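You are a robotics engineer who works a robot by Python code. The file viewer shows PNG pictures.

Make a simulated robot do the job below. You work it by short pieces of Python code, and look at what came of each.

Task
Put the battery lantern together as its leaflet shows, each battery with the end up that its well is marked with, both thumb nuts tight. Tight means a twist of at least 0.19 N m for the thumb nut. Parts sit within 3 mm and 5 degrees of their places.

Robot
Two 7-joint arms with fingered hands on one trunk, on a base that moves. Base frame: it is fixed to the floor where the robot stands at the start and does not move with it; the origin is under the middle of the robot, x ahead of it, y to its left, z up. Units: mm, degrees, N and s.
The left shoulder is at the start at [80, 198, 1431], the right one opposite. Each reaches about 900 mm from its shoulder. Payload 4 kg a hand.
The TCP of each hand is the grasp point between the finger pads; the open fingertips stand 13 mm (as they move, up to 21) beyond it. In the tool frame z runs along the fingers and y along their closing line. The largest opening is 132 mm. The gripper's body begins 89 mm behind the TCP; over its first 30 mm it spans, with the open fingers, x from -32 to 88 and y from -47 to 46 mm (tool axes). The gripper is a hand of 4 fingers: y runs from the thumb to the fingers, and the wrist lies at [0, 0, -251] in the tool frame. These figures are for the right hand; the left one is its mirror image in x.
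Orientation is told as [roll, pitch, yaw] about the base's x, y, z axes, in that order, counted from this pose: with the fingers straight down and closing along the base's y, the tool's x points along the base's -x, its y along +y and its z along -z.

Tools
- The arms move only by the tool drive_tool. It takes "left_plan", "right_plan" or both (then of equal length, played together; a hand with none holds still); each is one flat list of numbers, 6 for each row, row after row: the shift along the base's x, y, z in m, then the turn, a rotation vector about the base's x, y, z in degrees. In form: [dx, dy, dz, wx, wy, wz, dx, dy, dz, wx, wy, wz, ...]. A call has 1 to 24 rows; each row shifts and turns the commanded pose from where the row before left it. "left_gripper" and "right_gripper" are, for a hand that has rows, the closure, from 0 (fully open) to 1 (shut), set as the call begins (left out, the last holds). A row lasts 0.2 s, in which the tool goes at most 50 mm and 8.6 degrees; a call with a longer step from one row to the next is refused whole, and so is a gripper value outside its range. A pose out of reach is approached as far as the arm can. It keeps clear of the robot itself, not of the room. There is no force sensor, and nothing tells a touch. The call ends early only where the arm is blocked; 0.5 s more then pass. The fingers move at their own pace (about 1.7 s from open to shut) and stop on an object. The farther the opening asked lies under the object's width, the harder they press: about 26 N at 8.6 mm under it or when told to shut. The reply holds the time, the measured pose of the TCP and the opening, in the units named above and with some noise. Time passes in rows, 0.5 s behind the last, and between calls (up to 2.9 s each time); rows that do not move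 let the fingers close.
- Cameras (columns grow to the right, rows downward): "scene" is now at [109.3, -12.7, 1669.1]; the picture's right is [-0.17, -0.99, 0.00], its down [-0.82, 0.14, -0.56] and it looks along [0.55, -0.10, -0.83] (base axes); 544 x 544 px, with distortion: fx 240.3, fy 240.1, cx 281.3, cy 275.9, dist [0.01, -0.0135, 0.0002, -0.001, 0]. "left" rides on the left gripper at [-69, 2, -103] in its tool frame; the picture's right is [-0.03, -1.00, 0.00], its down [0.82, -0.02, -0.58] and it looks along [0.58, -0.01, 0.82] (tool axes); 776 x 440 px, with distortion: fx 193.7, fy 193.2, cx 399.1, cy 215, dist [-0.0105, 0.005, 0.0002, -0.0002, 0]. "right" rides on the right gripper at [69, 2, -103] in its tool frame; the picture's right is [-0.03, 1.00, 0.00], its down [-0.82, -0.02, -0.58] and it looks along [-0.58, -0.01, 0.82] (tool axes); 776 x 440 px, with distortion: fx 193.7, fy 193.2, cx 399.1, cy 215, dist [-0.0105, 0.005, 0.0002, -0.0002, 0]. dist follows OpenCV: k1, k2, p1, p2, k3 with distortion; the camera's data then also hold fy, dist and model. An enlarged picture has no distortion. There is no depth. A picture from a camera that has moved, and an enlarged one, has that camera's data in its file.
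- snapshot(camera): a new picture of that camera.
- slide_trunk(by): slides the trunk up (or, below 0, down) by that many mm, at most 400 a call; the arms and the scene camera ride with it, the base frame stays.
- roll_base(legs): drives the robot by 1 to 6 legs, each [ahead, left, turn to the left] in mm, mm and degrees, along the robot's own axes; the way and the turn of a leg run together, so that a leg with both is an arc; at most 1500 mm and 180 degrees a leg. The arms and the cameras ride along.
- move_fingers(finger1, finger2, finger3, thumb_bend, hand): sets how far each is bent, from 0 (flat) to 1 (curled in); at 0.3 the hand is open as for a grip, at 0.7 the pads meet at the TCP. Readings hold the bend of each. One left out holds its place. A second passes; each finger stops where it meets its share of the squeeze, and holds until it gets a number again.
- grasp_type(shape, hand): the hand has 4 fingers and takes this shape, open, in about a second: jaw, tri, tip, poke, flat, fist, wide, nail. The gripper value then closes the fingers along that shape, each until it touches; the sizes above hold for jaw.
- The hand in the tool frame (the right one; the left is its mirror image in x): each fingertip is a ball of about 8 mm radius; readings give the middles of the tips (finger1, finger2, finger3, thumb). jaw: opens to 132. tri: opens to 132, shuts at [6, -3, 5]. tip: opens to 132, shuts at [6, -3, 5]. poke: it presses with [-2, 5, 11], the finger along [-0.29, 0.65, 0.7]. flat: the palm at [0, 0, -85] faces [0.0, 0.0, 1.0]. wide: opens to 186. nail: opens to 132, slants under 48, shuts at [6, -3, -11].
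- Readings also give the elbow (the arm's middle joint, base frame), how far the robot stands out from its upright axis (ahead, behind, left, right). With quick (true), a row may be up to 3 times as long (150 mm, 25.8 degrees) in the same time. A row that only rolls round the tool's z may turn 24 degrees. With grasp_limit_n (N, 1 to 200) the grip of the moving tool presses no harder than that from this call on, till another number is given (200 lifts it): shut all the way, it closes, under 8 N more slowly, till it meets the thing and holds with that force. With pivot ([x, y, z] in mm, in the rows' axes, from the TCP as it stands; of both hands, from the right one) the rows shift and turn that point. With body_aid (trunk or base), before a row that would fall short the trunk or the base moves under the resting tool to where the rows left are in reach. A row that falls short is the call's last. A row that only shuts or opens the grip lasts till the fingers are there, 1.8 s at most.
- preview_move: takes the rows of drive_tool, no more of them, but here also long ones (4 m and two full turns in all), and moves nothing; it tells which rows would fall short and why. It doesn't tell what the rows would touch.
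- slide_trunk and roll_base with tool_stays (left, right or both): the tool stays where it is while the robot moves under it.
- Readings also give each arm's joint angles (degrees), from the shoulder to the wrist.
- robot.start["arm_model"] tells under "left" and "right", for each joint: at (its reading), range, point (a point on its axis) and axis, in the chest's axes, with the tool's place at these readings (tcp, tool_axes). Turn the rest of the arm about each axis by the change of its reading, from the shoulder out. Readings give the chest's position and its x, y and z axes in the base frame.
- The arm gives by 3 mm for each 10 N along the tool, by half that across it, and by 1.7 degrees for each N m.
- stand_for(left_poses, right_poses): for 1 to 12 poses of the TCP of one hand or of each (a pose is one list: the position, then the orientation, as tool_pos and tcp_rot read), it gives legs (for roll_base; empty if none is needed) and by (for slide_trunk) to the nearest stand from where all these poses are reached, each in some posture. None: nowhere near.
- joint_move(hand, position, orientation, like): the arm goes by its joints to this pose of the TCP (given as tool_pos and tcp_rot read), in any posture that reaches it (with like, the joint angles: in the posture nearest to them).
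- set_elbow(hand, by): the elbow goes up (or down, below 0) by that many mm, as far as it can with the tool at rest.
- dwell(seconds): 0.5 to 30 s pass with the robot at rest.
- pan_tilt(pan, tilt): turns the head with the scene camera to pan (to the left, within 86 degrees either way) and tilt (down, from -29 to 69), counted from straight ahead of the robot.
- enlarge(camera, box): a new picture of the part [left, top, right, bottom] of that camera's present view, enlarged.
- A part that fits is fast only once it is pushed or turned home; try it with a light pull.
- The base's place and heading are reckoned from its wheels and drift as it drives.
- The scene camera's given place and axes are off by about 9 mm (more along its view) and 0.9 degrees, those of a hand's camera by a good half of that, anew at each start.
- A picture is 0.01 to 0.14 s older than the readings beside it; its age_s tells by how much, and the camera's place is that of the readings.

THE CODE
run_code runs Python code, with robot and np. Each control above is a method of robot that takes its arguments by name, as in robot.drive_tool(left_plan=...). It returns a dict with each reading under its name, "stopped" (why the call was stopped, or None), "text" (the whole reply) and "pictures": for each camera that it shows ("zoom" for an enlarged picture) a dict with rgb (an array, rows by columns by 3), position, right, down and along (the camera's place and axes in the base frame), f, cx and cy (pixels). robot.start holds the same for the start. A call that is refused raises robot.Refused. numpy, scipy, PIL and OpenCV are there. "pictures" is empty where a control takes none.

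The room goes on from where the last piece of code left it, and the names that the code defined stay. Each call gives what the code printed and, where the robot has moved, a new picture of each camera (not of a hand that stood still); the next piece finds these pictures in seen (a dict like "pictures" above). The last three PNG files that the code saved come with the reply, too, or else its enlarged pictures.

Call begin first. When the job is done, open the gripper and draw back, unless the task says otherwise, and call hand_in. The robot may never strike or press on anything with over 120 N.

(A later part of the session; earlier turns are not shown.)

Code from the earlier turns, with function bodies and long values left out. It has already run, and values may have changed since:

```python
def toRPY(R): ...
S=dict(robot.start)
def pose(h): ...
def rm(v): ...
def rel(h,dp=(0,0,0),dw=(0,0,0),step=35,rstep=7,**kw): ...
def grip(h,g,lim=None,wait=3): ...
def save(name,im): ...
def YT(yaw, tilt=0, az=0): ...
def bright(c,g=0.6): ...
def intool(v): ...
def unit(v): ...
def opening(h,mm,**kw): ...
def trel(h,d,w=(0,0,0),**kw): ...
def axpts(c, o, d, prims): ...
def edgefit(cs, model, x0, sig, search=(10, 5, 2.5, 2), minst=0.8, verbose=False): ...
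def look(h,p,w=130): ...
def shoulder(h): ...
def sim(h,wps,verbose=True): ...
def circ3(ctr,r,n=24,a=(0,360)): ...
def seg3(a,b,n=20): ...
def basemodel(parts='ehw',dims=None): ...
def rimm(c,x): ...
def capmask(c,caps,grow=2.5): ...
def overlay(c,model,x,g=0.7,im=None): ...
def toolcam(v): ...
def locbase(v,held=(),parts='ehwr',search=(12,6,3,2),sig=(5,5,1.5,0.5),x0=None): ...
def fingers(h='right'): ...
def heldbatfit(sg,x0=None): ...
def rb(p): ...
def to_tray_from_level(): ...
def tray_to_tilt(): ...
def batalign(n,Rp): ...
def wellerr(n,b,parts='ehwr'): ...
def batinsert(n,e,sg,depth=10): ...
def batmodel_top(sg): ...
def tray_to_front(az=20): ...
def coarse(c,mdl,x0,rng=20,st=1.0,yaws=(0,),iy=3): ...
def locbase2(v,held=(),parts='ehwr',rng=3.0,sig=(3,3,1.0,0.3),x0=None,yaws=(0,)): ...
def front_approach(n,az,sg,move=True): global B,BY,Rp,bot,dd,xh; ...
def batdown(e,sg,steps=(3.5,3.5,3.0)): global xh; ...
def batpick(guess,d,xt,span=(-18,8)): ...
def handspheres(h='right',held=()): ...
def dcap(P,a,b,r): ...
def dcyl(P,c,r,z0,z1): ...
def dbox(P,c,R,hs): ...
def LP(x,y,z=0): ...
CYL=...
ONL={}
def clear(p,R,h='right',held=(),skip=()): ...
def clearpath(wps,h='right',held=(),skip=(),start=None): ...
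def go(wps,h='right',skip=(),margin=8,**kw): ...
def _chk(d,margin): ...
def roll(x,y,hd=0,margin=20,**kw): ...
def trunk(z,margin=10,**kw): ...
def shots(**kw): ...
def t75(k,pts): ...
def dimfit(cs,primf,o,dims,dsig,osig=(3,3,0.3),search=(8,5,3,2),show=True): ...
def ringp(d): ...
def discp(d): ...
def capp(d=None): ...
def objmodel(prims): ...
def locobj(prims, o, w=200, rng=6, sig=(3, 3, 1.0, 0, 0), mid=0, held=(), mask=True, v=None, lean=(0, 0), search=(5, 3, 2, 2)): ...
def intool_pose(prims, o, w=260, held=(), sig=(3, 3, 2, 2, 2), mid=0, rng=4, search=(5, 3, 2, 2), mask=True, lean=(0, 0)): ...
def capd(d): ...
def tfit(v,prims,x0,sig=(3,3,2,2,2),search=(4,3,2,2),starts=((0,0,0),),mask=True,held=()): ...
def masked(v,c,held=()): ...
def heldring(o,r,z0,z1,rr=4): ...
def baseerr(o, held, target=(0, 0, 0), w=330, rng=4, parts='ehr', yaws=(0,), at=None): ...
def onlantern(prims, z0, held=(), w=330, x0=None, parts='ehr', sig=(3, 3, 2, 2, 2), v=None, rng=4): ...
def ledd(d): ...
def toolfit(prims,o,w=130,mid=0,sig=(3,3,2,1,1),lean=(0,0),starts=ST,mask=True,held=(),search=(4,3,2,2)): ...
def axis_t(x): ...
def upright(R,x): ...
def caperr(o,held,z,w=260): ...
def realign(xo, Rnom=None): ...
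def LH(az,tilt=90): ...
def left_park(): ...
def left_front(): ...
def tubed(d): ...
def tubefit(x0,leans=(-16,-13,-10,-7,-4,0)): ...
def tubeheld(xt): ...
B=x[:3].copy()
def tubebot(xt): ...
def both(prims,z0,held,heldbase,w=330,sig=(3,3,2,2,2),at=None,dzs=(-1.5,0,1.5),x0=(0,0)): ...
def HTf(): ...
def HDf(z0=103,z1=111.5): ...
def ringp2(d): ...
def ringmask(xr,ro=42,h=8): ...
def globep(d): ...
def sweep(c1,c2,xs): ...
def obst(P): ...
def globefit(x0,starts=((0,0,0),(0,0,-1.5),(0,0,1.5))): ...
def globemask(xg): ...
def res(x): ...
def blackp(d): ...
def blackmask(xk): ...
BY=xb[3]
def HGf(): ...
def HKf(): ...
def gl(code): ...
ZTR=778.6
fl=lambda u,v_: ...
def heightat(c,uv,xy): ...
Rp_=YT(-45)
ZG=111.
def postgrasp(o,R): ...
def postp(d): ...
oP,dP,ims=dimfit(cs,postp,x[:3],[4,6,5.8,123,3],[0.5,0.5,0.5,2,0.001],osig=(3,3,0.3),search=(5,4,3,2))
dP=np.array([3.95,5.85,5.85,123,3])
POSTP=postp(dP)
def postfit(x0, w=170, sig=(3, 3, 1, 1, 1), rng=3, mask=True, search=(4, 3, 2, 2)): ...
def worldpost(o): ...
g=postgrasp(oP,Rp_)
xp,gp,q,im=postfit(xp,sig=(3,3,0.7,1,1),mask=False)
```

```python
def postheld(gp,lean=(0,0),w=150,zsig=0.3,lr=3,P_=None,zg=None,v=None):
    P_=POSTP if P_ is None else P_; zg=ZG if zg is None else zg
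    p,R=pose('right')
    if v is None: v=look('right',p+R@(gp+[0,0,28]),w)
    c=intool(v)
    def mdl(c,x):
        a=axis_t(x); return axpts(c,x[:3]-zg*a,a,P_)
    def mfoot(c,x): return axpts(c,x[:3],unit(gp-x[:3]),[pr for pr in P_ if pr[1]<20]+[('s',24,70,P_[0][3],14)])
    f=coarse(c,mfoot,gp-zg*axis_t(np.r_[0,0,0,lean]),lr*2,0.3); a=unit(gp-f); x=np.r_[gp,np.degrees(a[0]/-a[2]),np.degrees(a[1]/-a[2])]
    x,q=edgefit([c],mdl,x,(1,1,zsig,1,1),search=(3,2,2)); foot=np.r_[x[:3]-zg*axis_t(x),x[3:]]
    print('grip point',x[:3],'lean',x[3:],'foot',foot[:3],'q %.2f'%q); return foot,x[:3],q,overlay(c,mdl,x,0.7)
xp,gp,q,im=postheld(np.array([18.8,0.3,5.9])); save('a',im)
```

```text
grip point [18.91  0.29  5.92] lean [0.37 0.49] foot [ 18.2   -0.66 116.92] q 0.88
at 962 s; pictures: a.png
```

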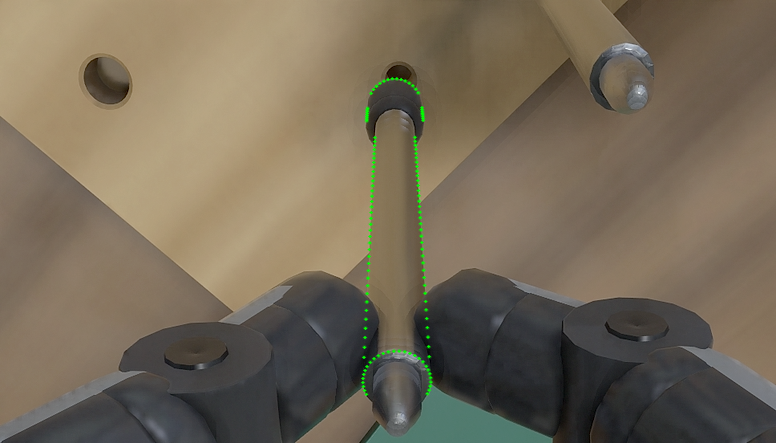

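```python
def postHELD(xp): a=axis_t(xp); return [(xp[:3]-a*9,xp[:3]+a*130,4.5),(xp[:3]+a*3,xp[:3]+a*12,6)]
HELD=postHELD(xp)
p,R=pose('right')
go([(p+[-3,-15,20],R),([650,90,1000],YT(-60)),([645,110,1085],YT(-90))],skip=['tray'],step=25)
p,R=pose('right'); f=p+R@xp[:3]
z=look('scene',f,90); save('a',bright(z,0.7)); print(f,z['f'],z['position'])
xp,gp,q,im=postheld(gp,xp[3:]); save('b',im)
```

```text
clear [(20.8, 'p2'), (34.6, 'table'), (53.9, 'p3'), (62.2, 'top')]
right pos [645.0, 112.2, 1085.3] rot [-0.1, 0.3, -90.1] open 2.1 q [1.2, 10.2, 87.9, 13.2, 57.9, -144.8, 56.4] t 966.3 stopped None
[644.17 131.01 968.48] 1450.6 [ 182.6  307.3 1602.5]
grip point [19.05  0.31  5.77] lean [0.19 1.04] foot [ 18.68  -1.71 116.75] q 0.90
at 966 s; pictures: scene, right, a.png, b.png
```

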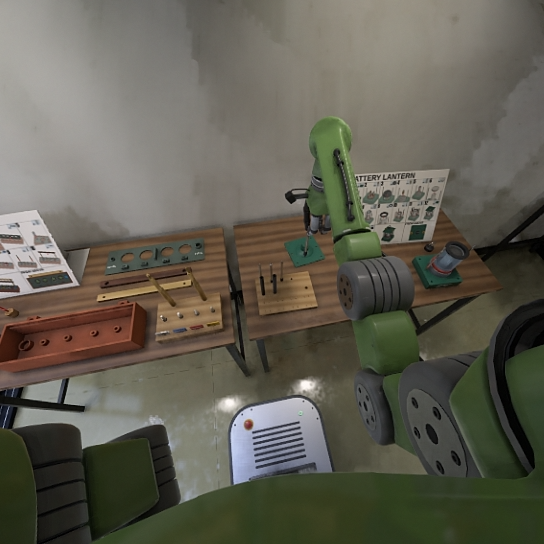

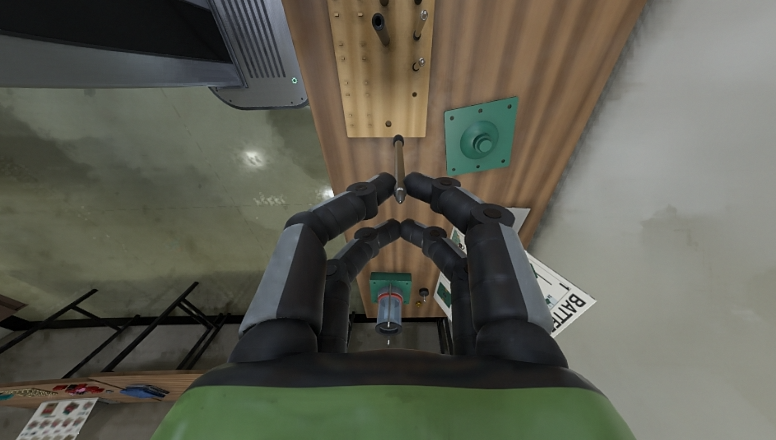

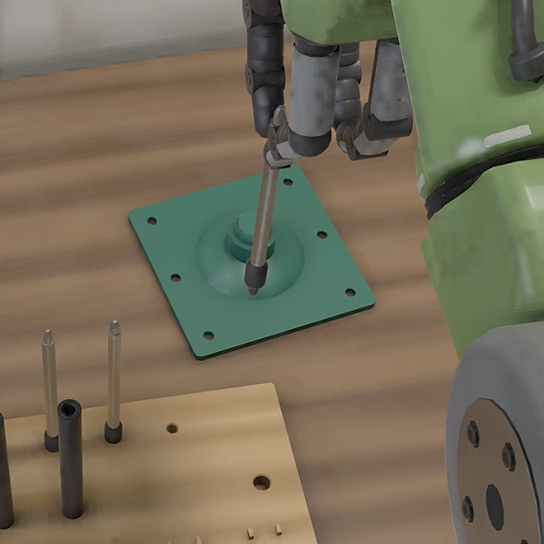

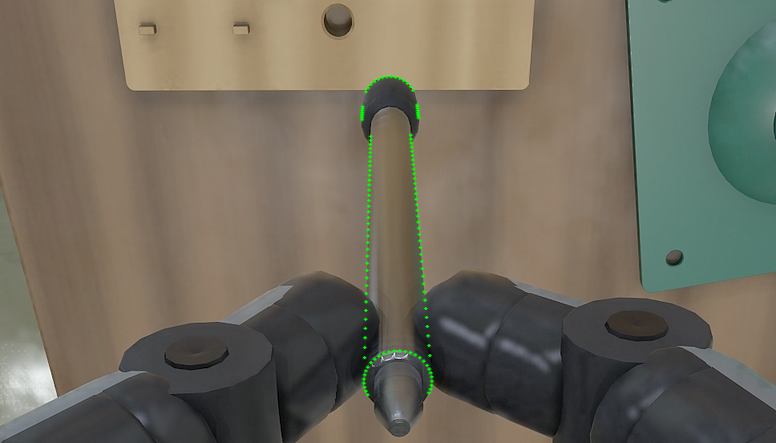

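```python
roll(10,-130)
xp,gp,q,im=postheld(gp,xp[3:])
v=look('right',B+[0,0,30],260); x,q,c,mdl=locbase2(v,HGf()+HKf(),parts='ehr',rng=14,yaws=(-1.5,0,1.5),sig=(3,3,1.5,0.5)); print(x,q); save('b',overlay(c,mdl,x))
sv=S['right_fingertips']; S['right_fingertips']=[[18,18,5],[-18,18,5],[-18,-18,5],[18,-18,5]]
for cx,cy in((1,1),(1,-1),(-1,1),(-1,-1)):
    row=[]
    for yw in range(-255,76,15):
        R=YT(BY+yw); p=postgrasp(LP(55.2*cx,55.2*cy,0),R); row.append((yw,clear(p,R)[0][0]))
    print(cx,cy,[r for r in row if r[1]>12])
S['right_fingertips']=sv
print([j['range'] for j in robot.start['arm_model']['right']['joints']] if 'joints' in robot.start['arm_model']['right'] else robot.start['arm_model']['right'])
```

```text
robot [1.2, -129.3, -0.5] [4.7, -128.3, 1367.0] None
grip point [19.36  0.2   5.36] lean [ 3.66 -0.78] foot [ 12.28   1.7  116.12] q 0.52
[ 593.44 -428.38  795.08   -3.52] 0.4053030303030303
1 1 [(15, 18.7), (30, 26.6), (45, 25.3), (60, 15.1)]
1 -1 [(-60, 15.1), (-45, 25.3), (-30, 26.6), (-15, 18.7)]
-1 1 [(-240, 15.1), (-225, 25.3), (-210, 26.6), (-195, 18.7)]
-1 -1 [(-165, 18.7), (-150, 26.6), (-135, 25.3), (-120, 15.1)]
{'at': [19.58, -41.73, 64.77, 85.71, 53.59, -139.54, -55.99], 'range': [[-107.0, 107.0], [-66.0, 124.0], [-26.0, 95.0], [2.0, 147.0], [-164.0, 164.0], [-164.0, 164.0], [-172.0, 172.0]], 'point': [[78.0, -198.1, 100.2], [78.1, -198.0, 0.2], [-27.1, -160.5, -125.3], [66.3, -193.6, -265.6], [164.3, -228.5, -268.2], [349.3, -294.3, -201.3], [349.5, -294.4, -271.3]], 'axis': [[0.0013, 0.0004, -1.0], [-0.3351, -0.9422, -0.0008], [-0.3351, -0.9422, -0.0008], [-0.3351, -0.9422, -0.0008], [0.8918, -0.3174, 0.3224], [0.4857, -0.7178, -0.4988], [0.0022, -0.0004, -1.0]], 'slides': [False, False, False, False, False, False, False], 'tcp': [349.9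, -294.4, -452.7], 'tool_axes': [[-1.0, -0.0003, -0.0022], [-0.0003, 1.0, -0.0004], [0.0022, -0.0004, -1.0]]}
at 970 s; pictures: scene, right, left, b.png
```

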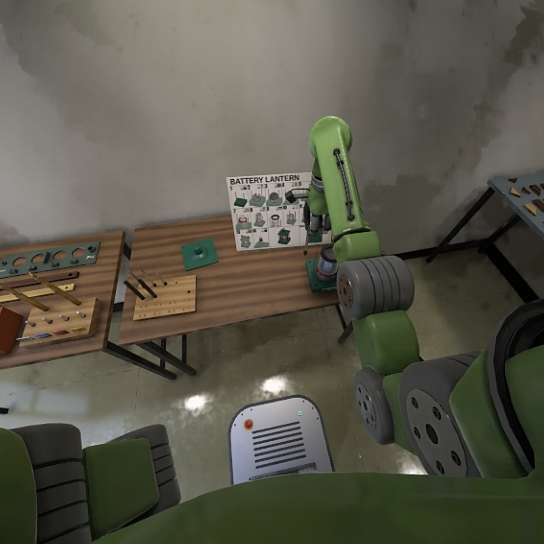

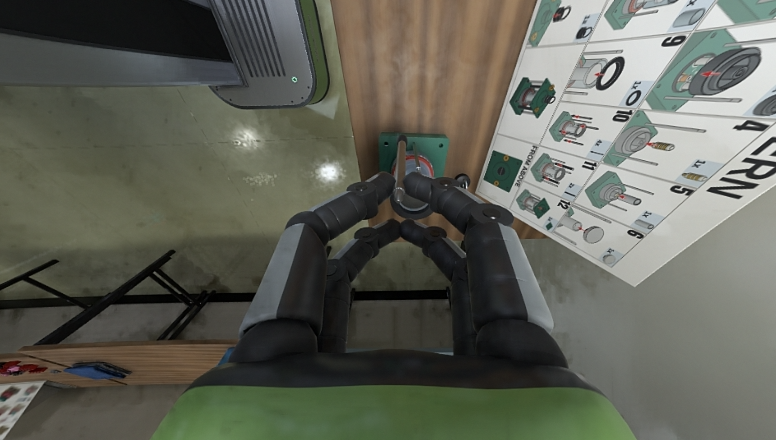

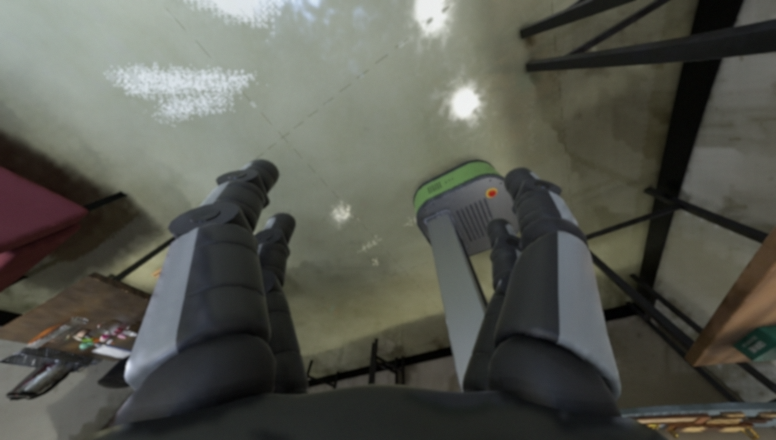

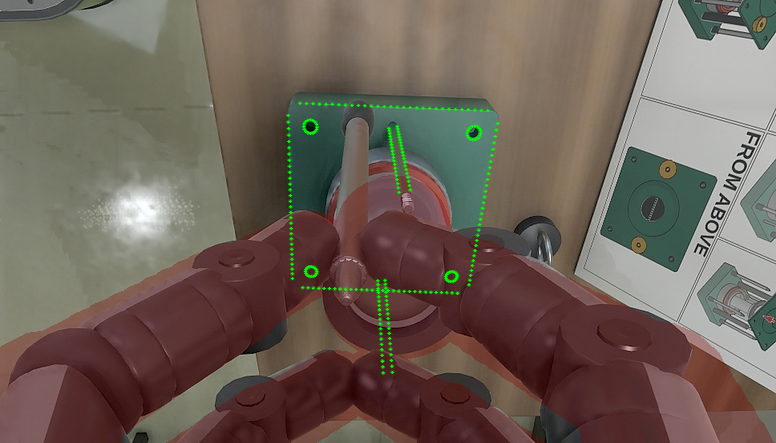

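```python
B[:2]=x[:2]; BY=x[3]; OFF=np.array([-2,3.,0])
YAW={(1,1):35,(1,-1):-35,(-1,1):-215,(-1,-1):-145}
cn=(1,1); Rc_=YT(BY+YAW[cn]); hole=np.array([55.2*cn[0],55.2*cn[1],0])
xp=np.array([18.7,-0.5,116.8,0,0.5]); gp=np.array([19,0.3,5.8]); HELD=postHELD(xp)
wps=[([610,-300,1060],YT(-50)),([640,-310,1020],YT(0)),(postgrasp(LP(hole[0],hole[1]+25,70),Rc_),Rc_),(postgrasp(LP(hole[0],hole[1],35),Rc_),Rc_)]
print(sim('right',wps,False))
go(wps,rstep=6,fix=1)
xp,gp,q,im=postheld(gp,(0,0),lr=4); save('a',im)
```

```text
{'dmin': 500, 'dmax': 611, 'J2min': 13, 'J6min': 120, 'J7': (-84, 49), 'err': np.float64(0.0)}
clear [(20.7, 'base'), (29.3, 'cap'), (30.0, 'red'), (30.8, 'black')]
right pos [669.2, -365.0, 945.6] rot [0.1, -0.1, 31.6] open 1.5 q [3.6, 41.9, 19.6, 36.0, 41.2, -120.2, -84.5] t 977.6 stopped None
grip point [18.83  0.81  6.1 ] lean [0.09 1.28] foot [ 18.65  -1.67 117.07] q 0.87
at 978 s; pictures: scene, right, a.png
```

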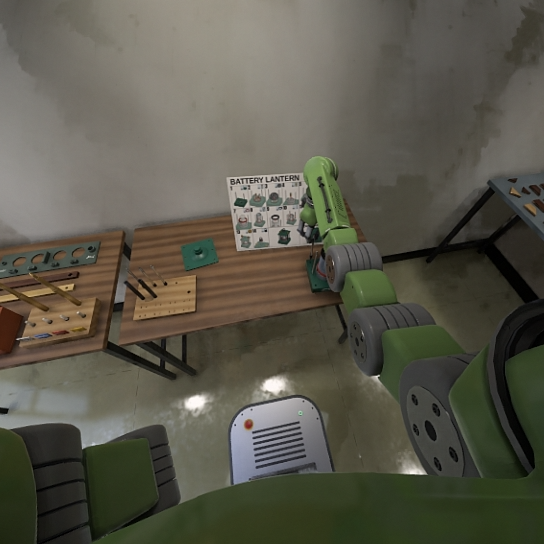

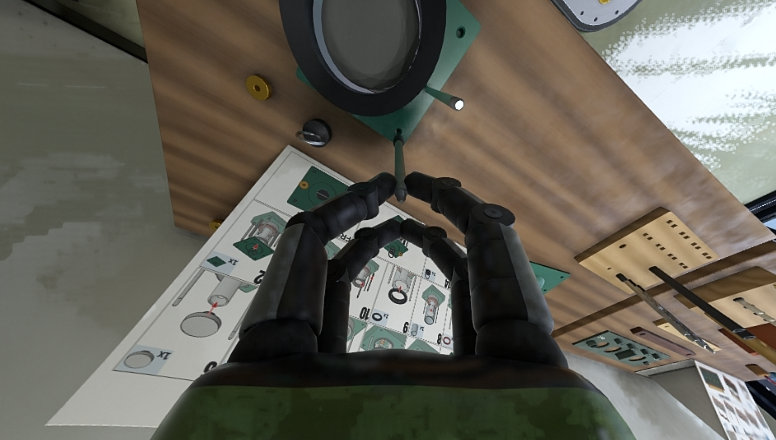

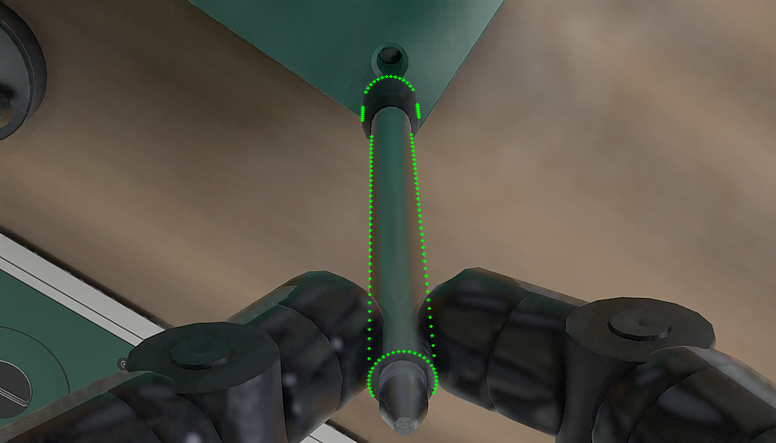

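```python
PIN=11.
def lantmask():
    p,R=pose('right'); t=lambda x,y,z: R.T@(LP(x,y,z)-p)
    m=[('cyl',t(0,0,0),t(0,0,35),44.5),('cyl',t(0,0,35),t(0,0,120),38),('cyl',t(0,0,119),t(0,0,124),42)]
    for k,(x,y,r,z) in ONL.items():
        if k.startswith('post') or k.startswith('sleeve'): m.append(('cyl',t(x,y,0),t(x,y,z),r+1.5))
    return m
def holeerr(hole,xp,w=200):
    a=axis_t(xp); held=[('cyl',xp[:3],xp[:3]+a*135,4.5),('cyl',xp[:3],xp[:3]+a*16,6.2)]
    v=look('right',LP(hole[0]*0.9,hole[1]*0.9,0),w)
    x,q,c,mdl=locbase2(v,held+lantmask(),parts='ehr',rng=4,sig=(3,3,0.7,0.3)); p,R=v['tool']
    H=x[:3]+rm([0,0,x[3]])@hole; e=H-(p+R@(xp[:3]-PIN*a)); print('base',x,'q %.2f'%q,'pin->hole',e,'axis',R@a)
    return e,x,overlay(c,mdl,x)
realign(xp)
xp,gp,q,im=postheld(gp,xp[3:],lr=2)
e,x,im=holeerr(hole,xp); save('a',im)
```

```text
grip point [18.78  0.81  6.21] lean [0.15 1.84] foot [ 18.5   -2.76 117.15] q 0.88
base [ 594.14 -429.15  795.84   -3.31] q 0.27 pin->hole [ -1.76   0.38 -20.54] axis [-0.01  0.01  1.  ]
at 978 s; pictures: scene, a.png
```

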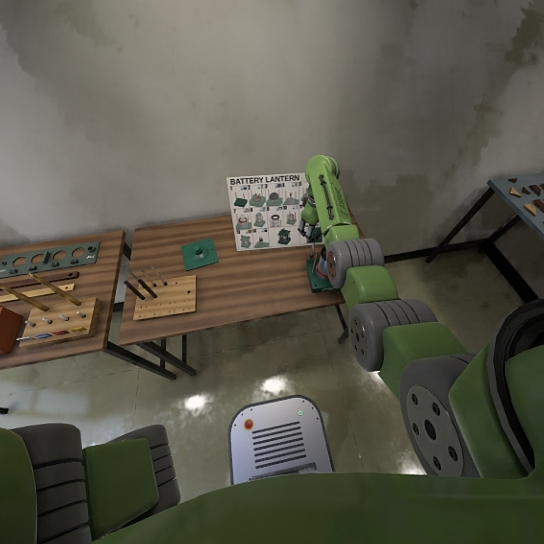

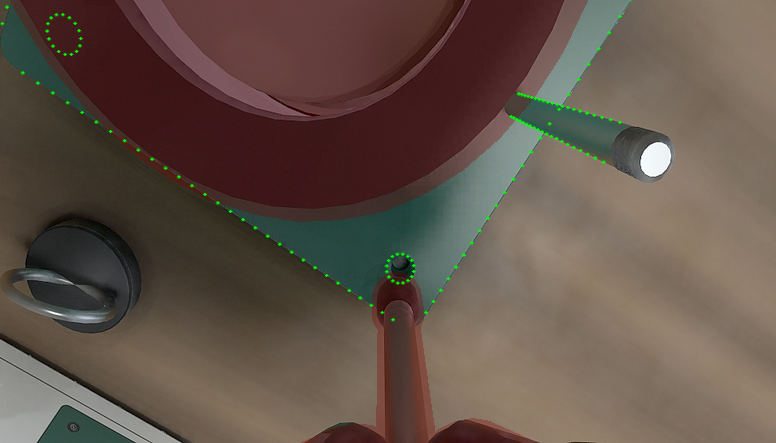

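```python
B[:2]=x[:2]
rel('right',[e[0],e[1],e[2]+3.5],step=6)
for i in range(4):
    xp,gp,q,im=postheld(gp,xp[3:],lr=2)
    e,x,im=holeerr(hole,xp)
    if np.linalg.norm(e[:2])<0.5: break
    rel('right',[e[0]*0.7,e[1]*0.7,0])
save('a',im)
```

```text
grip point [18.83  0.83  6.12] lean [-0.16  1.89] foot [ 19.13  -2.83 117.05] q 0.92
base [ 593.58 -428.74  795.37   -3.45] q 0.20 pin->hole [-0.33  0.76 -3.91] axis [-0.    0.01  1.  ]
grip point [18.83  0.82  6.11] lean [-0.28  1.8 ] foot [ 19.37  -2.67 117.06] q 0.89
base [ 592.74 -429.29  796.12   -3.37] q 0.20 pin->hole [ 0.98  0.67 -3.86] axis [0.   0.01 1.  ]
grip point [18.63  0.2   6.3 ] lean [0.07 0.53] foot [ 18.51  -0.84 117.3 ] q 0.90
base [ 594.23 -430.32  795.96   -3.43] q 0.21 pin->hole [ 0.81 -2.68 -3.71] axis [ 0.01 -0.01  1.  ]
grip point [18.56  0.19  6.48] lean [-0.26  0.07] foot [ 19.06   0.06 117.48] q 0.88
base [ 594.59 -430.51  796.83   -3.41] q 0.19 pin->hole [ 0.79 -1.88 -2.78] axis [ 0.02 -0.01  1.  ]
at 982 s; pictures: scene, right, a.png
```

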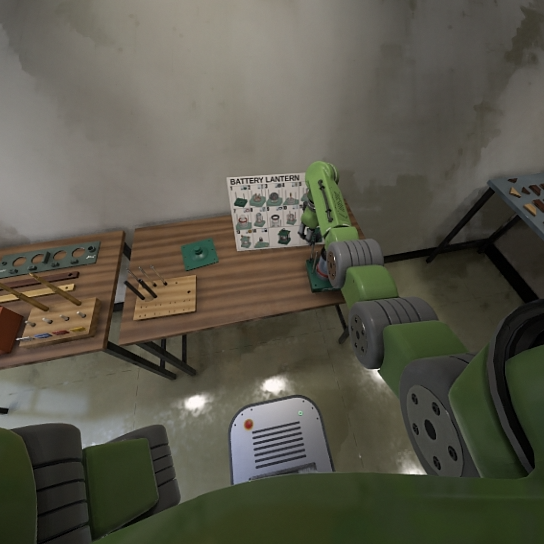

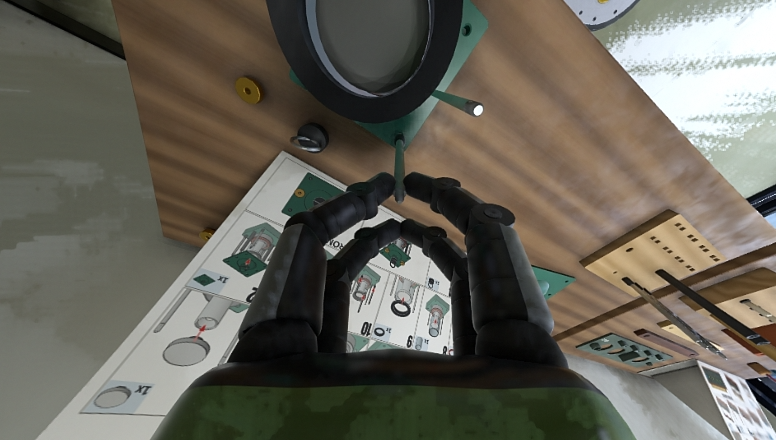

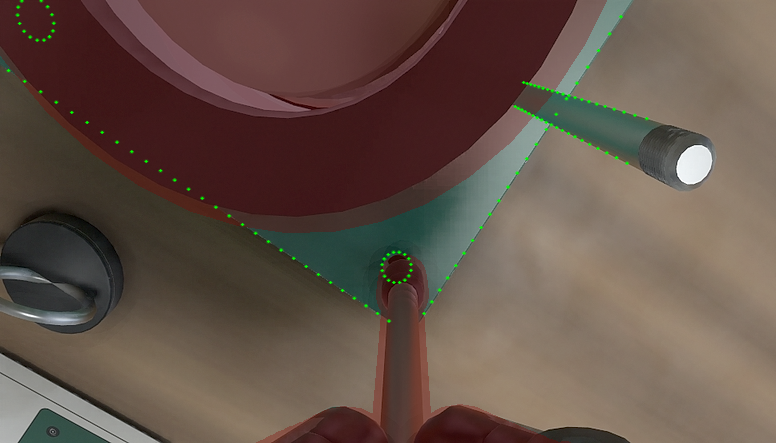

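```python
def postalign(tol=1.0,n=5):
    global xp,gp
    for i in range(n):
        xp,gp,q,im=postheld(gp,xp[3:],lr=2)
        e,x,im=holeerr(hole,xp)
        if np.linalg.norm(e[:2])<tol: return e,im,True
        rel('right',[e[0]*0.6,e[1]*0.6,0])
    return e,im,False
e,im,ok=postalign()
if ok:
    rel('right',[e[0]*0.5,e[1]*0.5,e[2]-3],step=3)
    xp,gp,q,im=postheld(gp,xp[3:],lr=2,zsig=1); save('b',im)
    e,x,im=holeerr(hole,xp)
save('a',im)
```

```text
grip point [18.57  0.18  6.46] lean [-0.39  0.23] foot [ 19.32  -0.27 117.46] q 0.88
base [ 593.59 -429.94  796.29   -3.42] q 0.19 pin->hole [ 0.26 -0.07 -2.84] axis [ 0.02 -0.01  1.  ]
grip point [18.46  0.18  6.62] lean [-0.3  -0.07] foot [ 19.04   0.31 117.62] q 0.85
base [ 593.23 -430.68  796.01   -3.43] q 0.14 pin->hole [ 0.07 -0.28  3.03] axis [ 0.02 -0.01  1.  ]
at 983 s; pictures: scene, right, b.png, a.png
```

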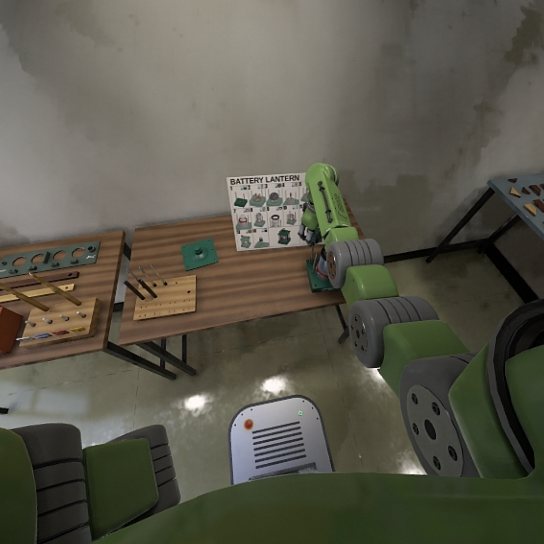

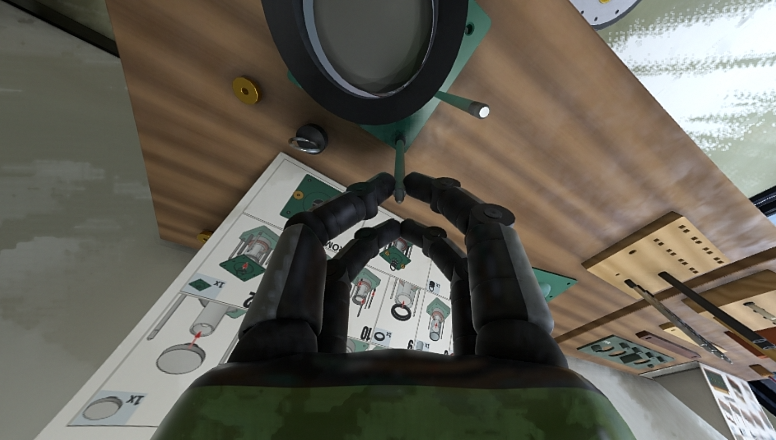

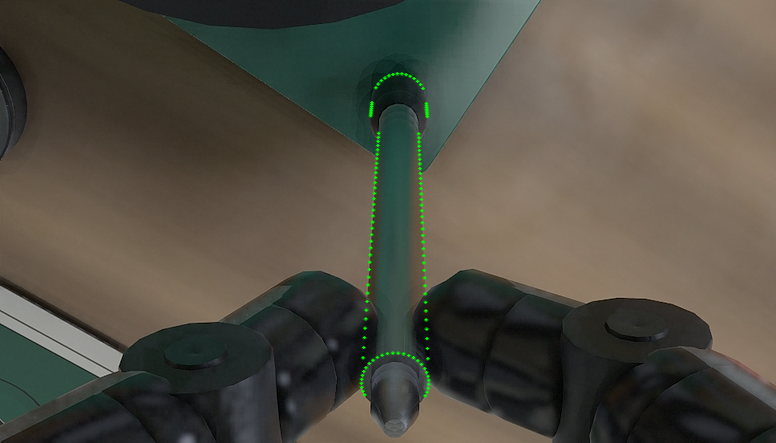

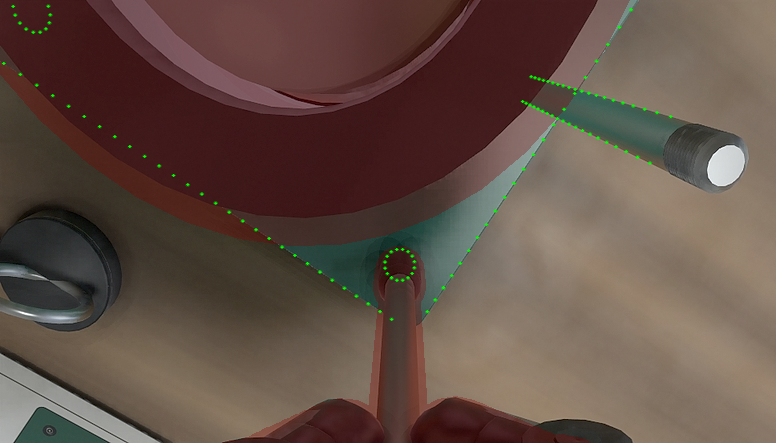

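```python
def postheld(gp,lean=(0,0),w=150,zsig=2.0,lr=3,P_=None,zg=None,v=None,gx=18.85):
    P_=POSTP if P_ is None else P_; zg=ZG if zg is None else zg
    p,R=pose('right'); gp=np.array([gx,gp[1],gp[2]-(gx-gp[0])*2 if abs(gx-gp[0])<1 else gp[2]])
    if v is None: v=look('right',p+R@(gp+[0,0,28]),w)
    c=intool(v)
    def mdl(c,x):
        a=axis_t(x); return axpts(c,x[:3]-zg*a,a,P_)
    def mfoot(c,x): return axpts(c,x[:3],unit(gp-x[:3]),[pr for pr in P_ if pr[1]<20]+[('s',24,70,P_[0][3],14)])
    f=coarse(c,mfoot,gp-zg*axis_t(np.r_[0,0,0,lean]),lr*2,0.3); a=unit(gp-f); out=[]
    for dz in(0,-1,-2,1):
        x=np.r_[gp+[0,0,dz],np.degrees(a[0]/-a[2]),np.degrees(a[1]/-a[2])]
        out.append(edgefit([c],mdl,x,(0,1,zsig,1,1),search=(3,2,2)))
    x,q=max(out,key=lambda t:t[1]); foot=np.r_[x[:3]-zg*axis_t(x),x[3:]]
    print('grip point',x[:3],'lean',x[3:],'foot',foot[:3],'q %.2f'%q); return foot,x[:3],q,overlay(c,mdl,x,0.7)
def topcorr(xp,e):
    # shift of the hand that puts the grip point plumb over the hole
    p,R=pose('right'); a=R@axis_t(xp); return e[:2]-(ZG+PIN)*a[:2]
xp,gp,q,im=postheld(gp,xp[3:],lr=2); e,x,im=holeerr(hole,xp); d=topcorr(xp,e); print(d)
rel('right',[d[0],d[1],-3],step=1.5)
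for dz in(-4,-1.5,-1):
    rel('right',[0,0,dz],step=2)
    z0=gp[2]; xp,gp,q,im=postheld(gp,xp[3:],lr=2); save('b',im); e,x,im=holeerr(hole,xp); print('top',topcorr(xp,e))
    if gp[2]<z0-0.4: break
save('a',im)
```

```text
grip point [18.85  0.2   5.66] lean [ 0.17 -0.05] foot [ 18.52   0.29 116.66] q 0.88
base [ 593.25 -430.68  796.02   -3.41] q 0.14 pin->hole [-0.48 -0.55  2.09] axis [ 0.01 -0.02  1.  ]
[-1.8   1.51]
grip point [18.85  0.17  5.44] lean [1.1  0.54] foot [ 16.71  -0.87 116.42] q 0.88
base [ 593.07 -430.39  795.91   -3.44] q 0.14 pin->hole [-0.97 -1.47  8.26] axis [-0.01 -0.02  1.  ]
top [0.05 0.56]
grip point [18.85  0.21  4.4 ] lean [3.22 0.49] foot [ 12.62  -0.73 115.22] q 0.59
base [ 594.45 -428.24  794.88   -3.46] q 0.20 pin->hole [-4.76 -4.08  8.63] axis [-0.04 -0.04  1.  ]
top [0.06 0.38]
at 985 s; pictures: scene, right, b.png, a.png
```

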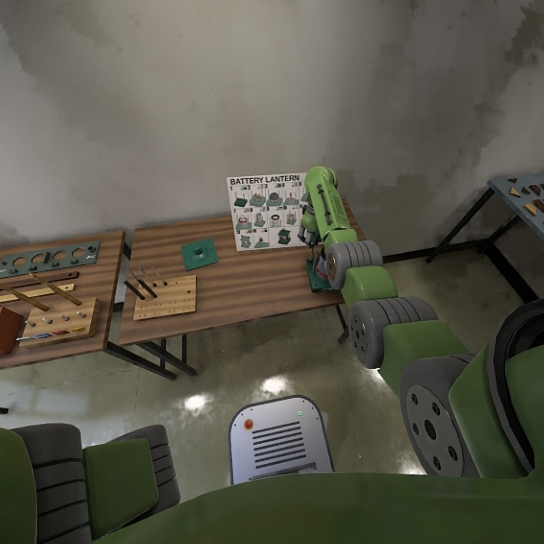

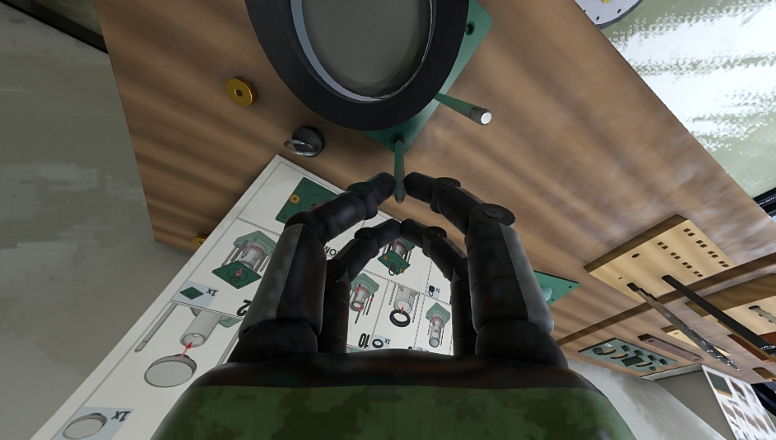

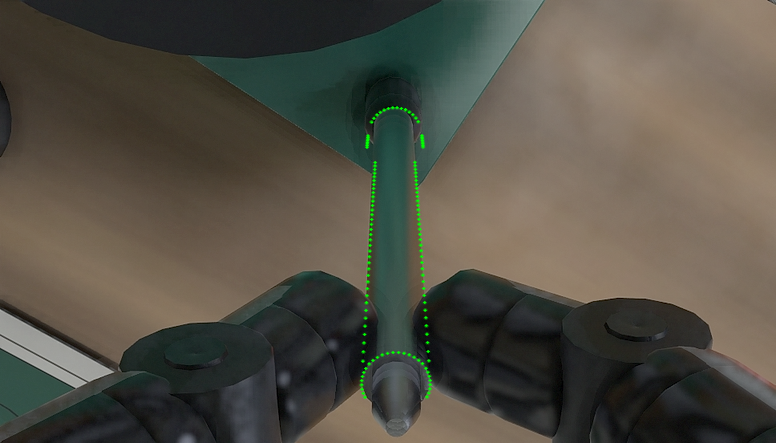

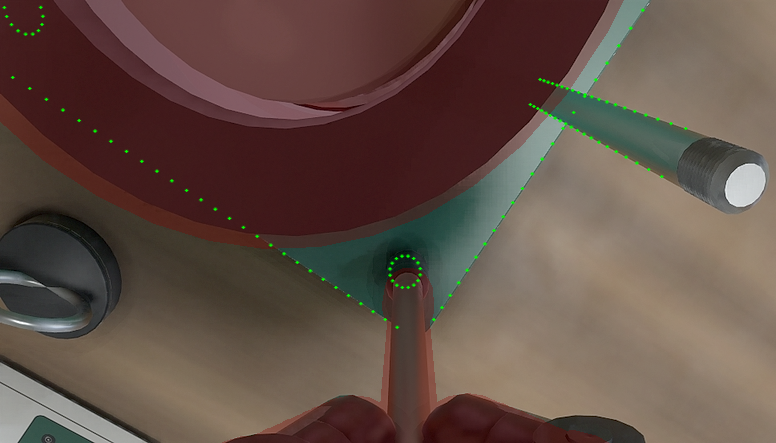

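```python
rel('right',[0,0.3,-2.5],step=1.5)
xp,gp,q,im=postheld(np.array([18.85,0.2,5.4]),(0.5,0.4),lr=0.5); save('b',im); e,x,im=holeerr(hole,xp); print('top',topcorr(xp,e))
rel('right',[0,0,0.8])
opening('right',22)
HELD=[]
xp,gp,q,im=postheld(np.array([18.85,0.2,5.4]),(0.5,0.4),lr=0.5); save('a',im); e,x,im=holeerr(hole,xp); print('top',topcorr(xp,e))
```

```text
grip point [18.85  0.52  4.57] lean [0.81 0.82] foot [ 17.28  -1.06 115.54] q 0.76
base [ 594.02 -430.63  795.81   -3.26] q 0.13 pin->hole [-0.72 -1.13  9.99] axis [-0.01 -0.01  1.  ]
top [0.08 0.06]
open 22.6 tips [[17.6, 19.3, 5.2], [-17.9, 18.9, 5.6], [-18.3, -18.4, 5.3], [18.3, -18.9, 5.4]] [0.63, 0.63, 0.64, 0.63]
grip point [18.85  0.82  3.69] lean [-0.   1.1] foot [ 18.85  -1.32 114.67] q 0.88
base [ 592.57 -429.69  796.18   -3.27] q 0.14 pin->hole [ 0.25 -0.05 10.43] axis [0. 0. 1.]
top [ 0.18 -0.35]
at 988 s; pictures: scene, right, b.png, a.png
```

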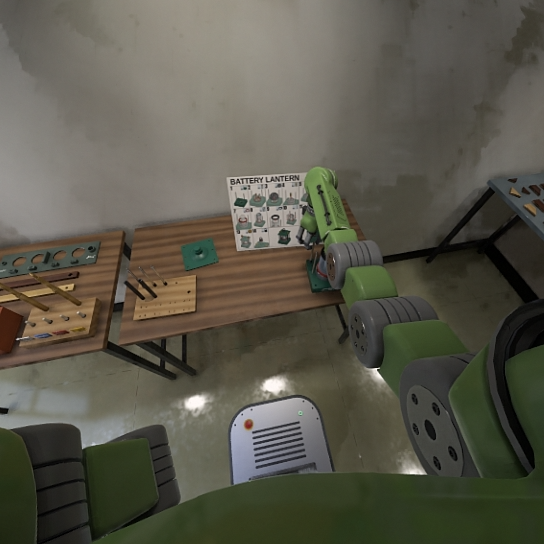

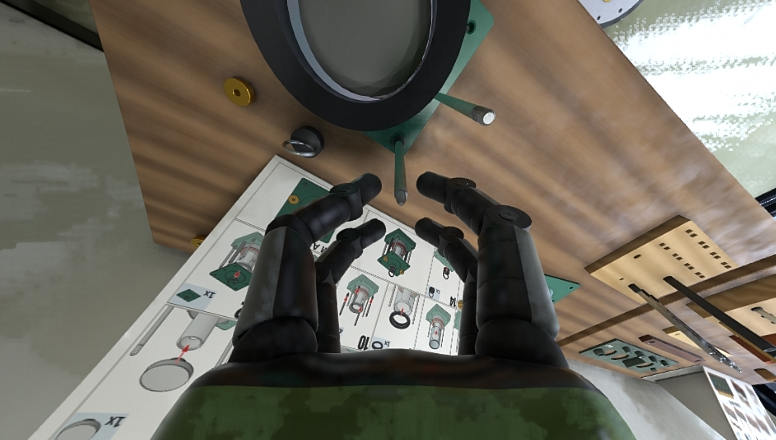

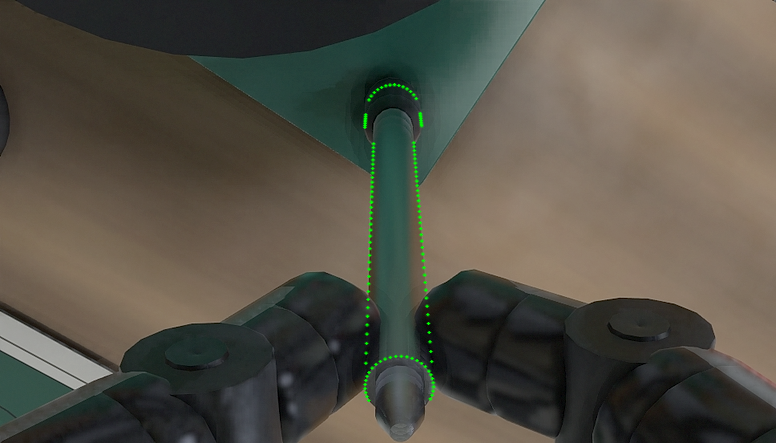

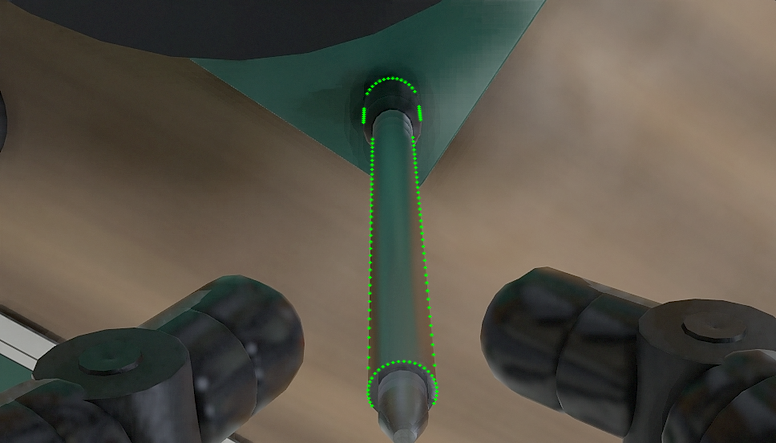

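```python
ONL['post11']=(55.2,55.2,4,135)
def totray(name,o0):
    global oP,xp,gp
    p,R=pose('right'); yw=toRPY(R)[2]; yw=yw-360 if yw>95 else yw
    rel('right',[0,0,45],step=12)
    n=int(abs(yw+45)//60)+1; p=p+[0,0,45]; pe=rb([590,-170,0])*[1,1,0]+[0,0,1010]
    go([(p+(pe-p)*(i+1)/n+[0,0,25*(i<n-1)],YT(yw+(-45-yw)*(i+1)/n)) for i in range(n)],rstep=8,step=30)
    roll(80,320)
    g=postgrasp(o0,Rp_)
    go([(g+[0,0,70],Rp_),(g+[0,0,48],Rp_)],fix=1)
    x,q,im=locobj(POSTP,o0,w=130,mid=70,rng=10,sig=(3,3,0.3,0.3,0.3)); oP=x[:3].copy(); return im
POSTS={'p2':np.array([672.5,200,ZTR]),'p3':np.array([671.5,238,ZTR]),'p4':np.array([672.5,276,ZTR])}
OFF=np.array([-2.5,8.5,0])
im=totray('p2',POSTS['p2']); save('a',im)
```

```text
clear [(17.7, 'post11'), (38.0, 'rod+1'), (41.2, 'black'), (47.2, 'globe')]
right pos [594.8, -298.5, 1011.8] rot [0.1, -0.5, -44.6] open 22.6 q [-3.5, 12.9, 65.1, 30.1, 51.9, -137.7, 10.0] t 993.0 stopped None
robot [81.2, 317.2, -0.4] [81.0, 318.2, 1364.9] None
clear [(18.6, 'p2'), (24.8, 'p3'), (55.0, 'p4'), (56.3, 's1')]
right pos [685.6, 187.6, 941.0] rot [0.0, -0.1, -44.8] open 22.6 q [-8.1, 19.0, 50.0, 30.1, 42.6, -122.9, 4.9] t 999.3 stopped None
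obj [669.23 204.51 777.87  -0.15   0.14] q 0.90 in tool [ 23.82   0.46 163.08]
at 999 s; pictures: scene, right, left, a.png
```

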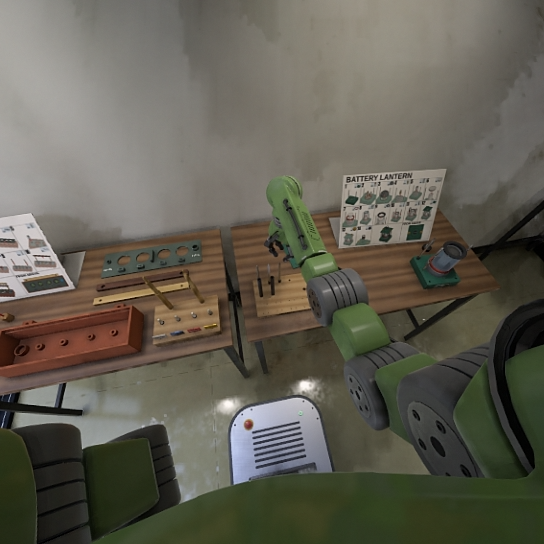

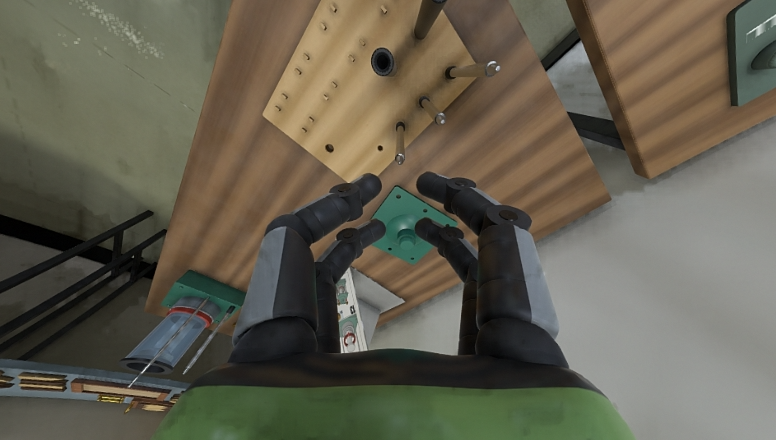

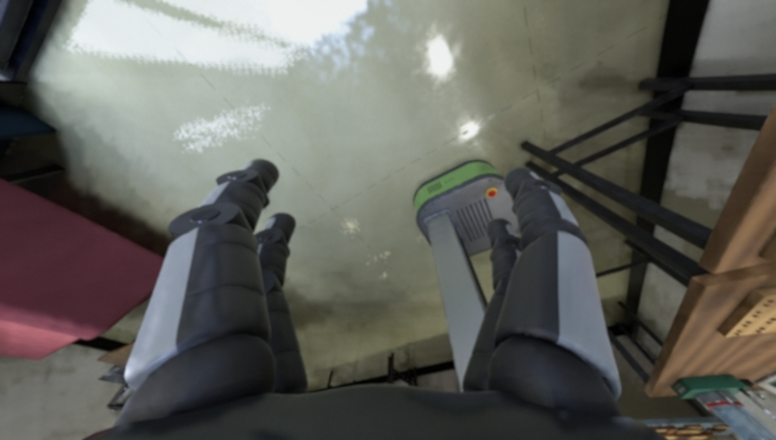

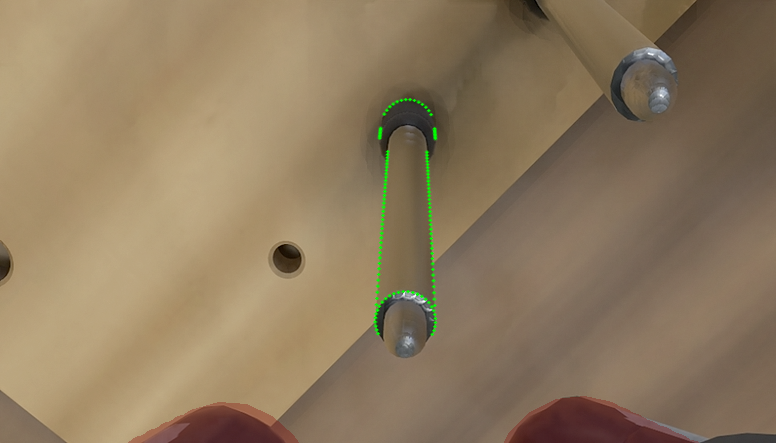

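```python
def pickpost(name):
    global xp,gp,HELD,OFF
    OFF=np.r_[oP[:2]-np.array(CYL[name][0]),0]; print('OFF',OFF)
    g=postgrasp(np.r_[oP[:2],ZTR-0.3],Rp_)
    go([(g+[0,0,35],Rp_),(g,Rp_)],skip=[name],fix=1,step=12,margin=6)
    for i in range(3):
        xp,gp,q,im=postfit(worldpost(np.r_[oP[:2],ZTR-0.3]) if i==0 else xp,sig=(3,3,0.7,1,1))
        if q<0.6: return im
        d=gp-[18.8,0.2,5.8]
        if abs(d[0])<0.5 and abs(d[1])<0.8 and abs(d[2])<1.5: break
        trel('right',d*0.85); xp[:3]-=d*0.85
    opening('right',13,lim=6)
    grip('right',1.0,lim=6)
    xp,gp,q,im=postheld(gp,xp[3:],lr=1)
    rel('right',[0,0,8],step=4); rel('right',[0,0,20],step=5)
    xp,gp,q,im=postheld(gp,xp[3:],lr=2); print(S['right_fingertips'])
    del CYL[name]; HELD=postHELD(xp); return im
im=pickpost('p2'); save('a',im)
```

```text
OFF [-5.77 13.51  0.  ]
clear [(14.3, 'p3'), (42.4, 'p4'), (46.3, 's1'), (74.9, 's2')]
right pos [681.1, 190.8, 894.3] rot [-0.1, -0.2, -45.0] open 22.6 q [-8.5, 19.4, 43.5, 30.7, 37.9, -114.6, 0.9] t 1002.0 stopped None
grip point [19.13  0.25  6.03] lean [-0.05 -0.07] foot [ 19.22   0.38 117.03] q 0.89
open 11.8 tips [[18.1, 14.5, 4.5], [-17.4, 13.8, 5.4], [-17.4, -14.8, 5.2], [18.0, -13.4, 6.0]] [0.66, 0.66, 0.66, 0.67]
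open 0.1 tips [[17.7, 10.8, 6.5], [-17.5, 5.5, 4.0], [-17.3, -5.6, 5.5], [18.6, -7.6, 5.8]] [0.68, 0.71, 0.71, 0.7]
grip point [18.85  1.08  6.37] lean [0.2  0.27] foot [ 18.46   0.55 117.37] q 0.88
grip point [18.85  1.08  6.5 ] lean [0.24 0.59] foot [ 18.38  -0.07 117.49] q 0.89
[[17.7, 10.8, 6.5], [-17.5, 5.5, 4.0], [-17.3, -5.6, 5.5], [18.6, -7.6, 5.8]]
at 1008 s; pictures: scene, right, a.png
```

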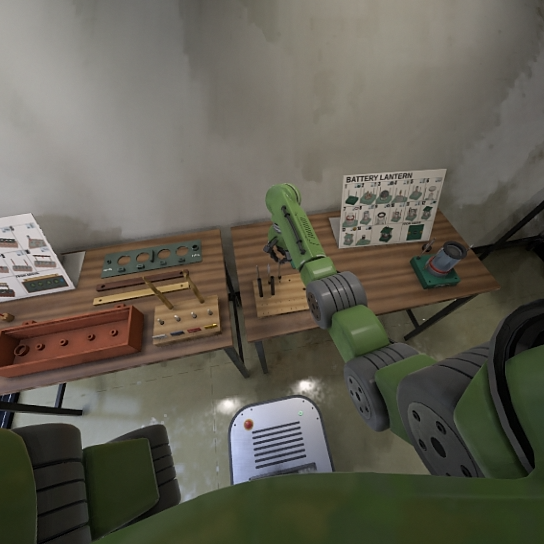

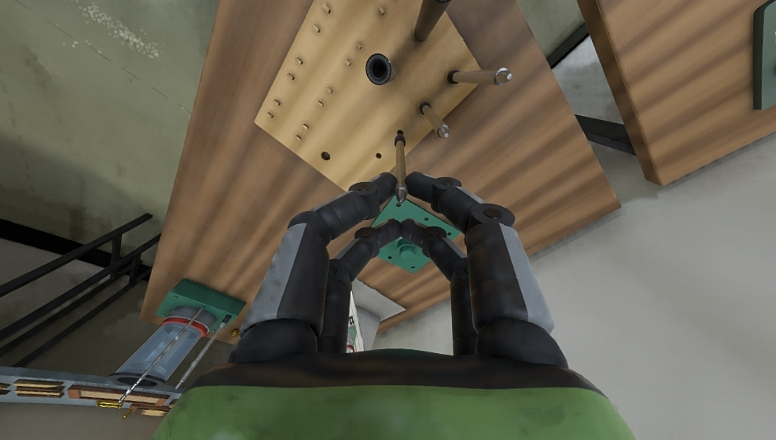

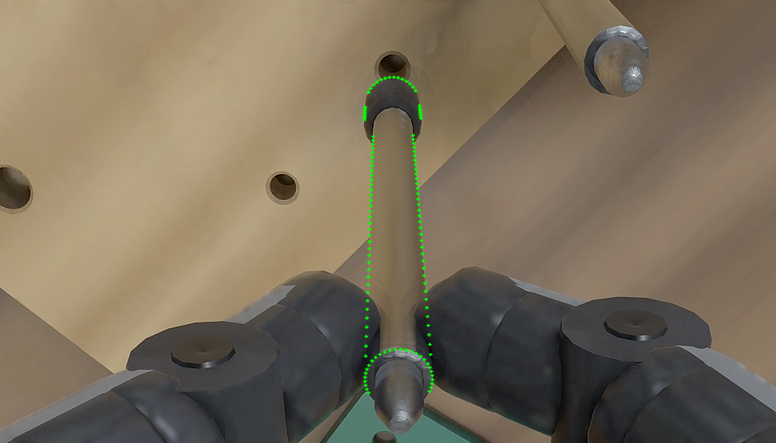

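```python
def tolantern(cn_,stand,via=()):
    global xp,gp,B,BY,OFF,cn,Rc_,hole,HELD
    cn=cn_; p,R=pose('right')
    go([(p+[2,-14,20],R),([655,p[1]-50,1000],R),([655,150,1090],R)],skip=['tray'],step=25)
    roll(*stand); OFF=np.array([-2,3.,0])
    v=look('right',B+[0,0,30],280); a=axis_t(xp)
    x,q,c,mdl=locbase2(v,HGf()+HKf()+[('cyl',xp[:3],xp[:3]+a*135,6.5)],parts='ehr',rng=16,yaws=(-1.5,0,1.5),sig=(3,3,1.5,0.5)); print('base',x,q); im=overlay(c,mdl,x)
    Rc_=YT(x[3]+YAW[cn]); hole=np.array([55.2*cn[0],55.2*cn[1],0])
    if q>0.3: B[:2]=x[:2]; BY=x[3]
    return im
def overhole(via=()):
    global xp,gp
    wps=list(via)+[(postgrasp(LP(hole[0]*1.15,hole[1]*1.15,175),Rc_),Rc_),(postgrasp(LP(hole[0]*1.15,hole[1]*1.15,60),Rc_),Rc_),(postgrasp(LP(hole[0],hole[1],34),Rc_),Rc_)]
    print(sim('right',wps,False)); go(wps,rstep=6,fix=1)
    xp,gp,q,im=postheld(gp,xp[3:],lr=2); e,x,im2=holeerr(hole,xp); return e,x,im,im2
im=tolantern((1,-1),(40,-160)); save('a',im)
```

```text
clear [(23.5, 'p3'), (35.7, 'table'), (50.6, 's1'), (56.4, 'p4')]
right pos [652.9, 150.9, 1091.2] rot [0.0, 0.0, -45.0] open 0.1 q [-4.3, 13.2, 82.8, 17.8, 62.1, -150.3, 20.9] t 1011.0 stopped None
robot [39.7, -172.5, 0.1] [39.3, -166.6, 1364.6] None
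base [ 595.17 -429.4   796.92   -3.13] 0.36363636363636365
at 1014 s; pictures: scene, right, left, a.png
```

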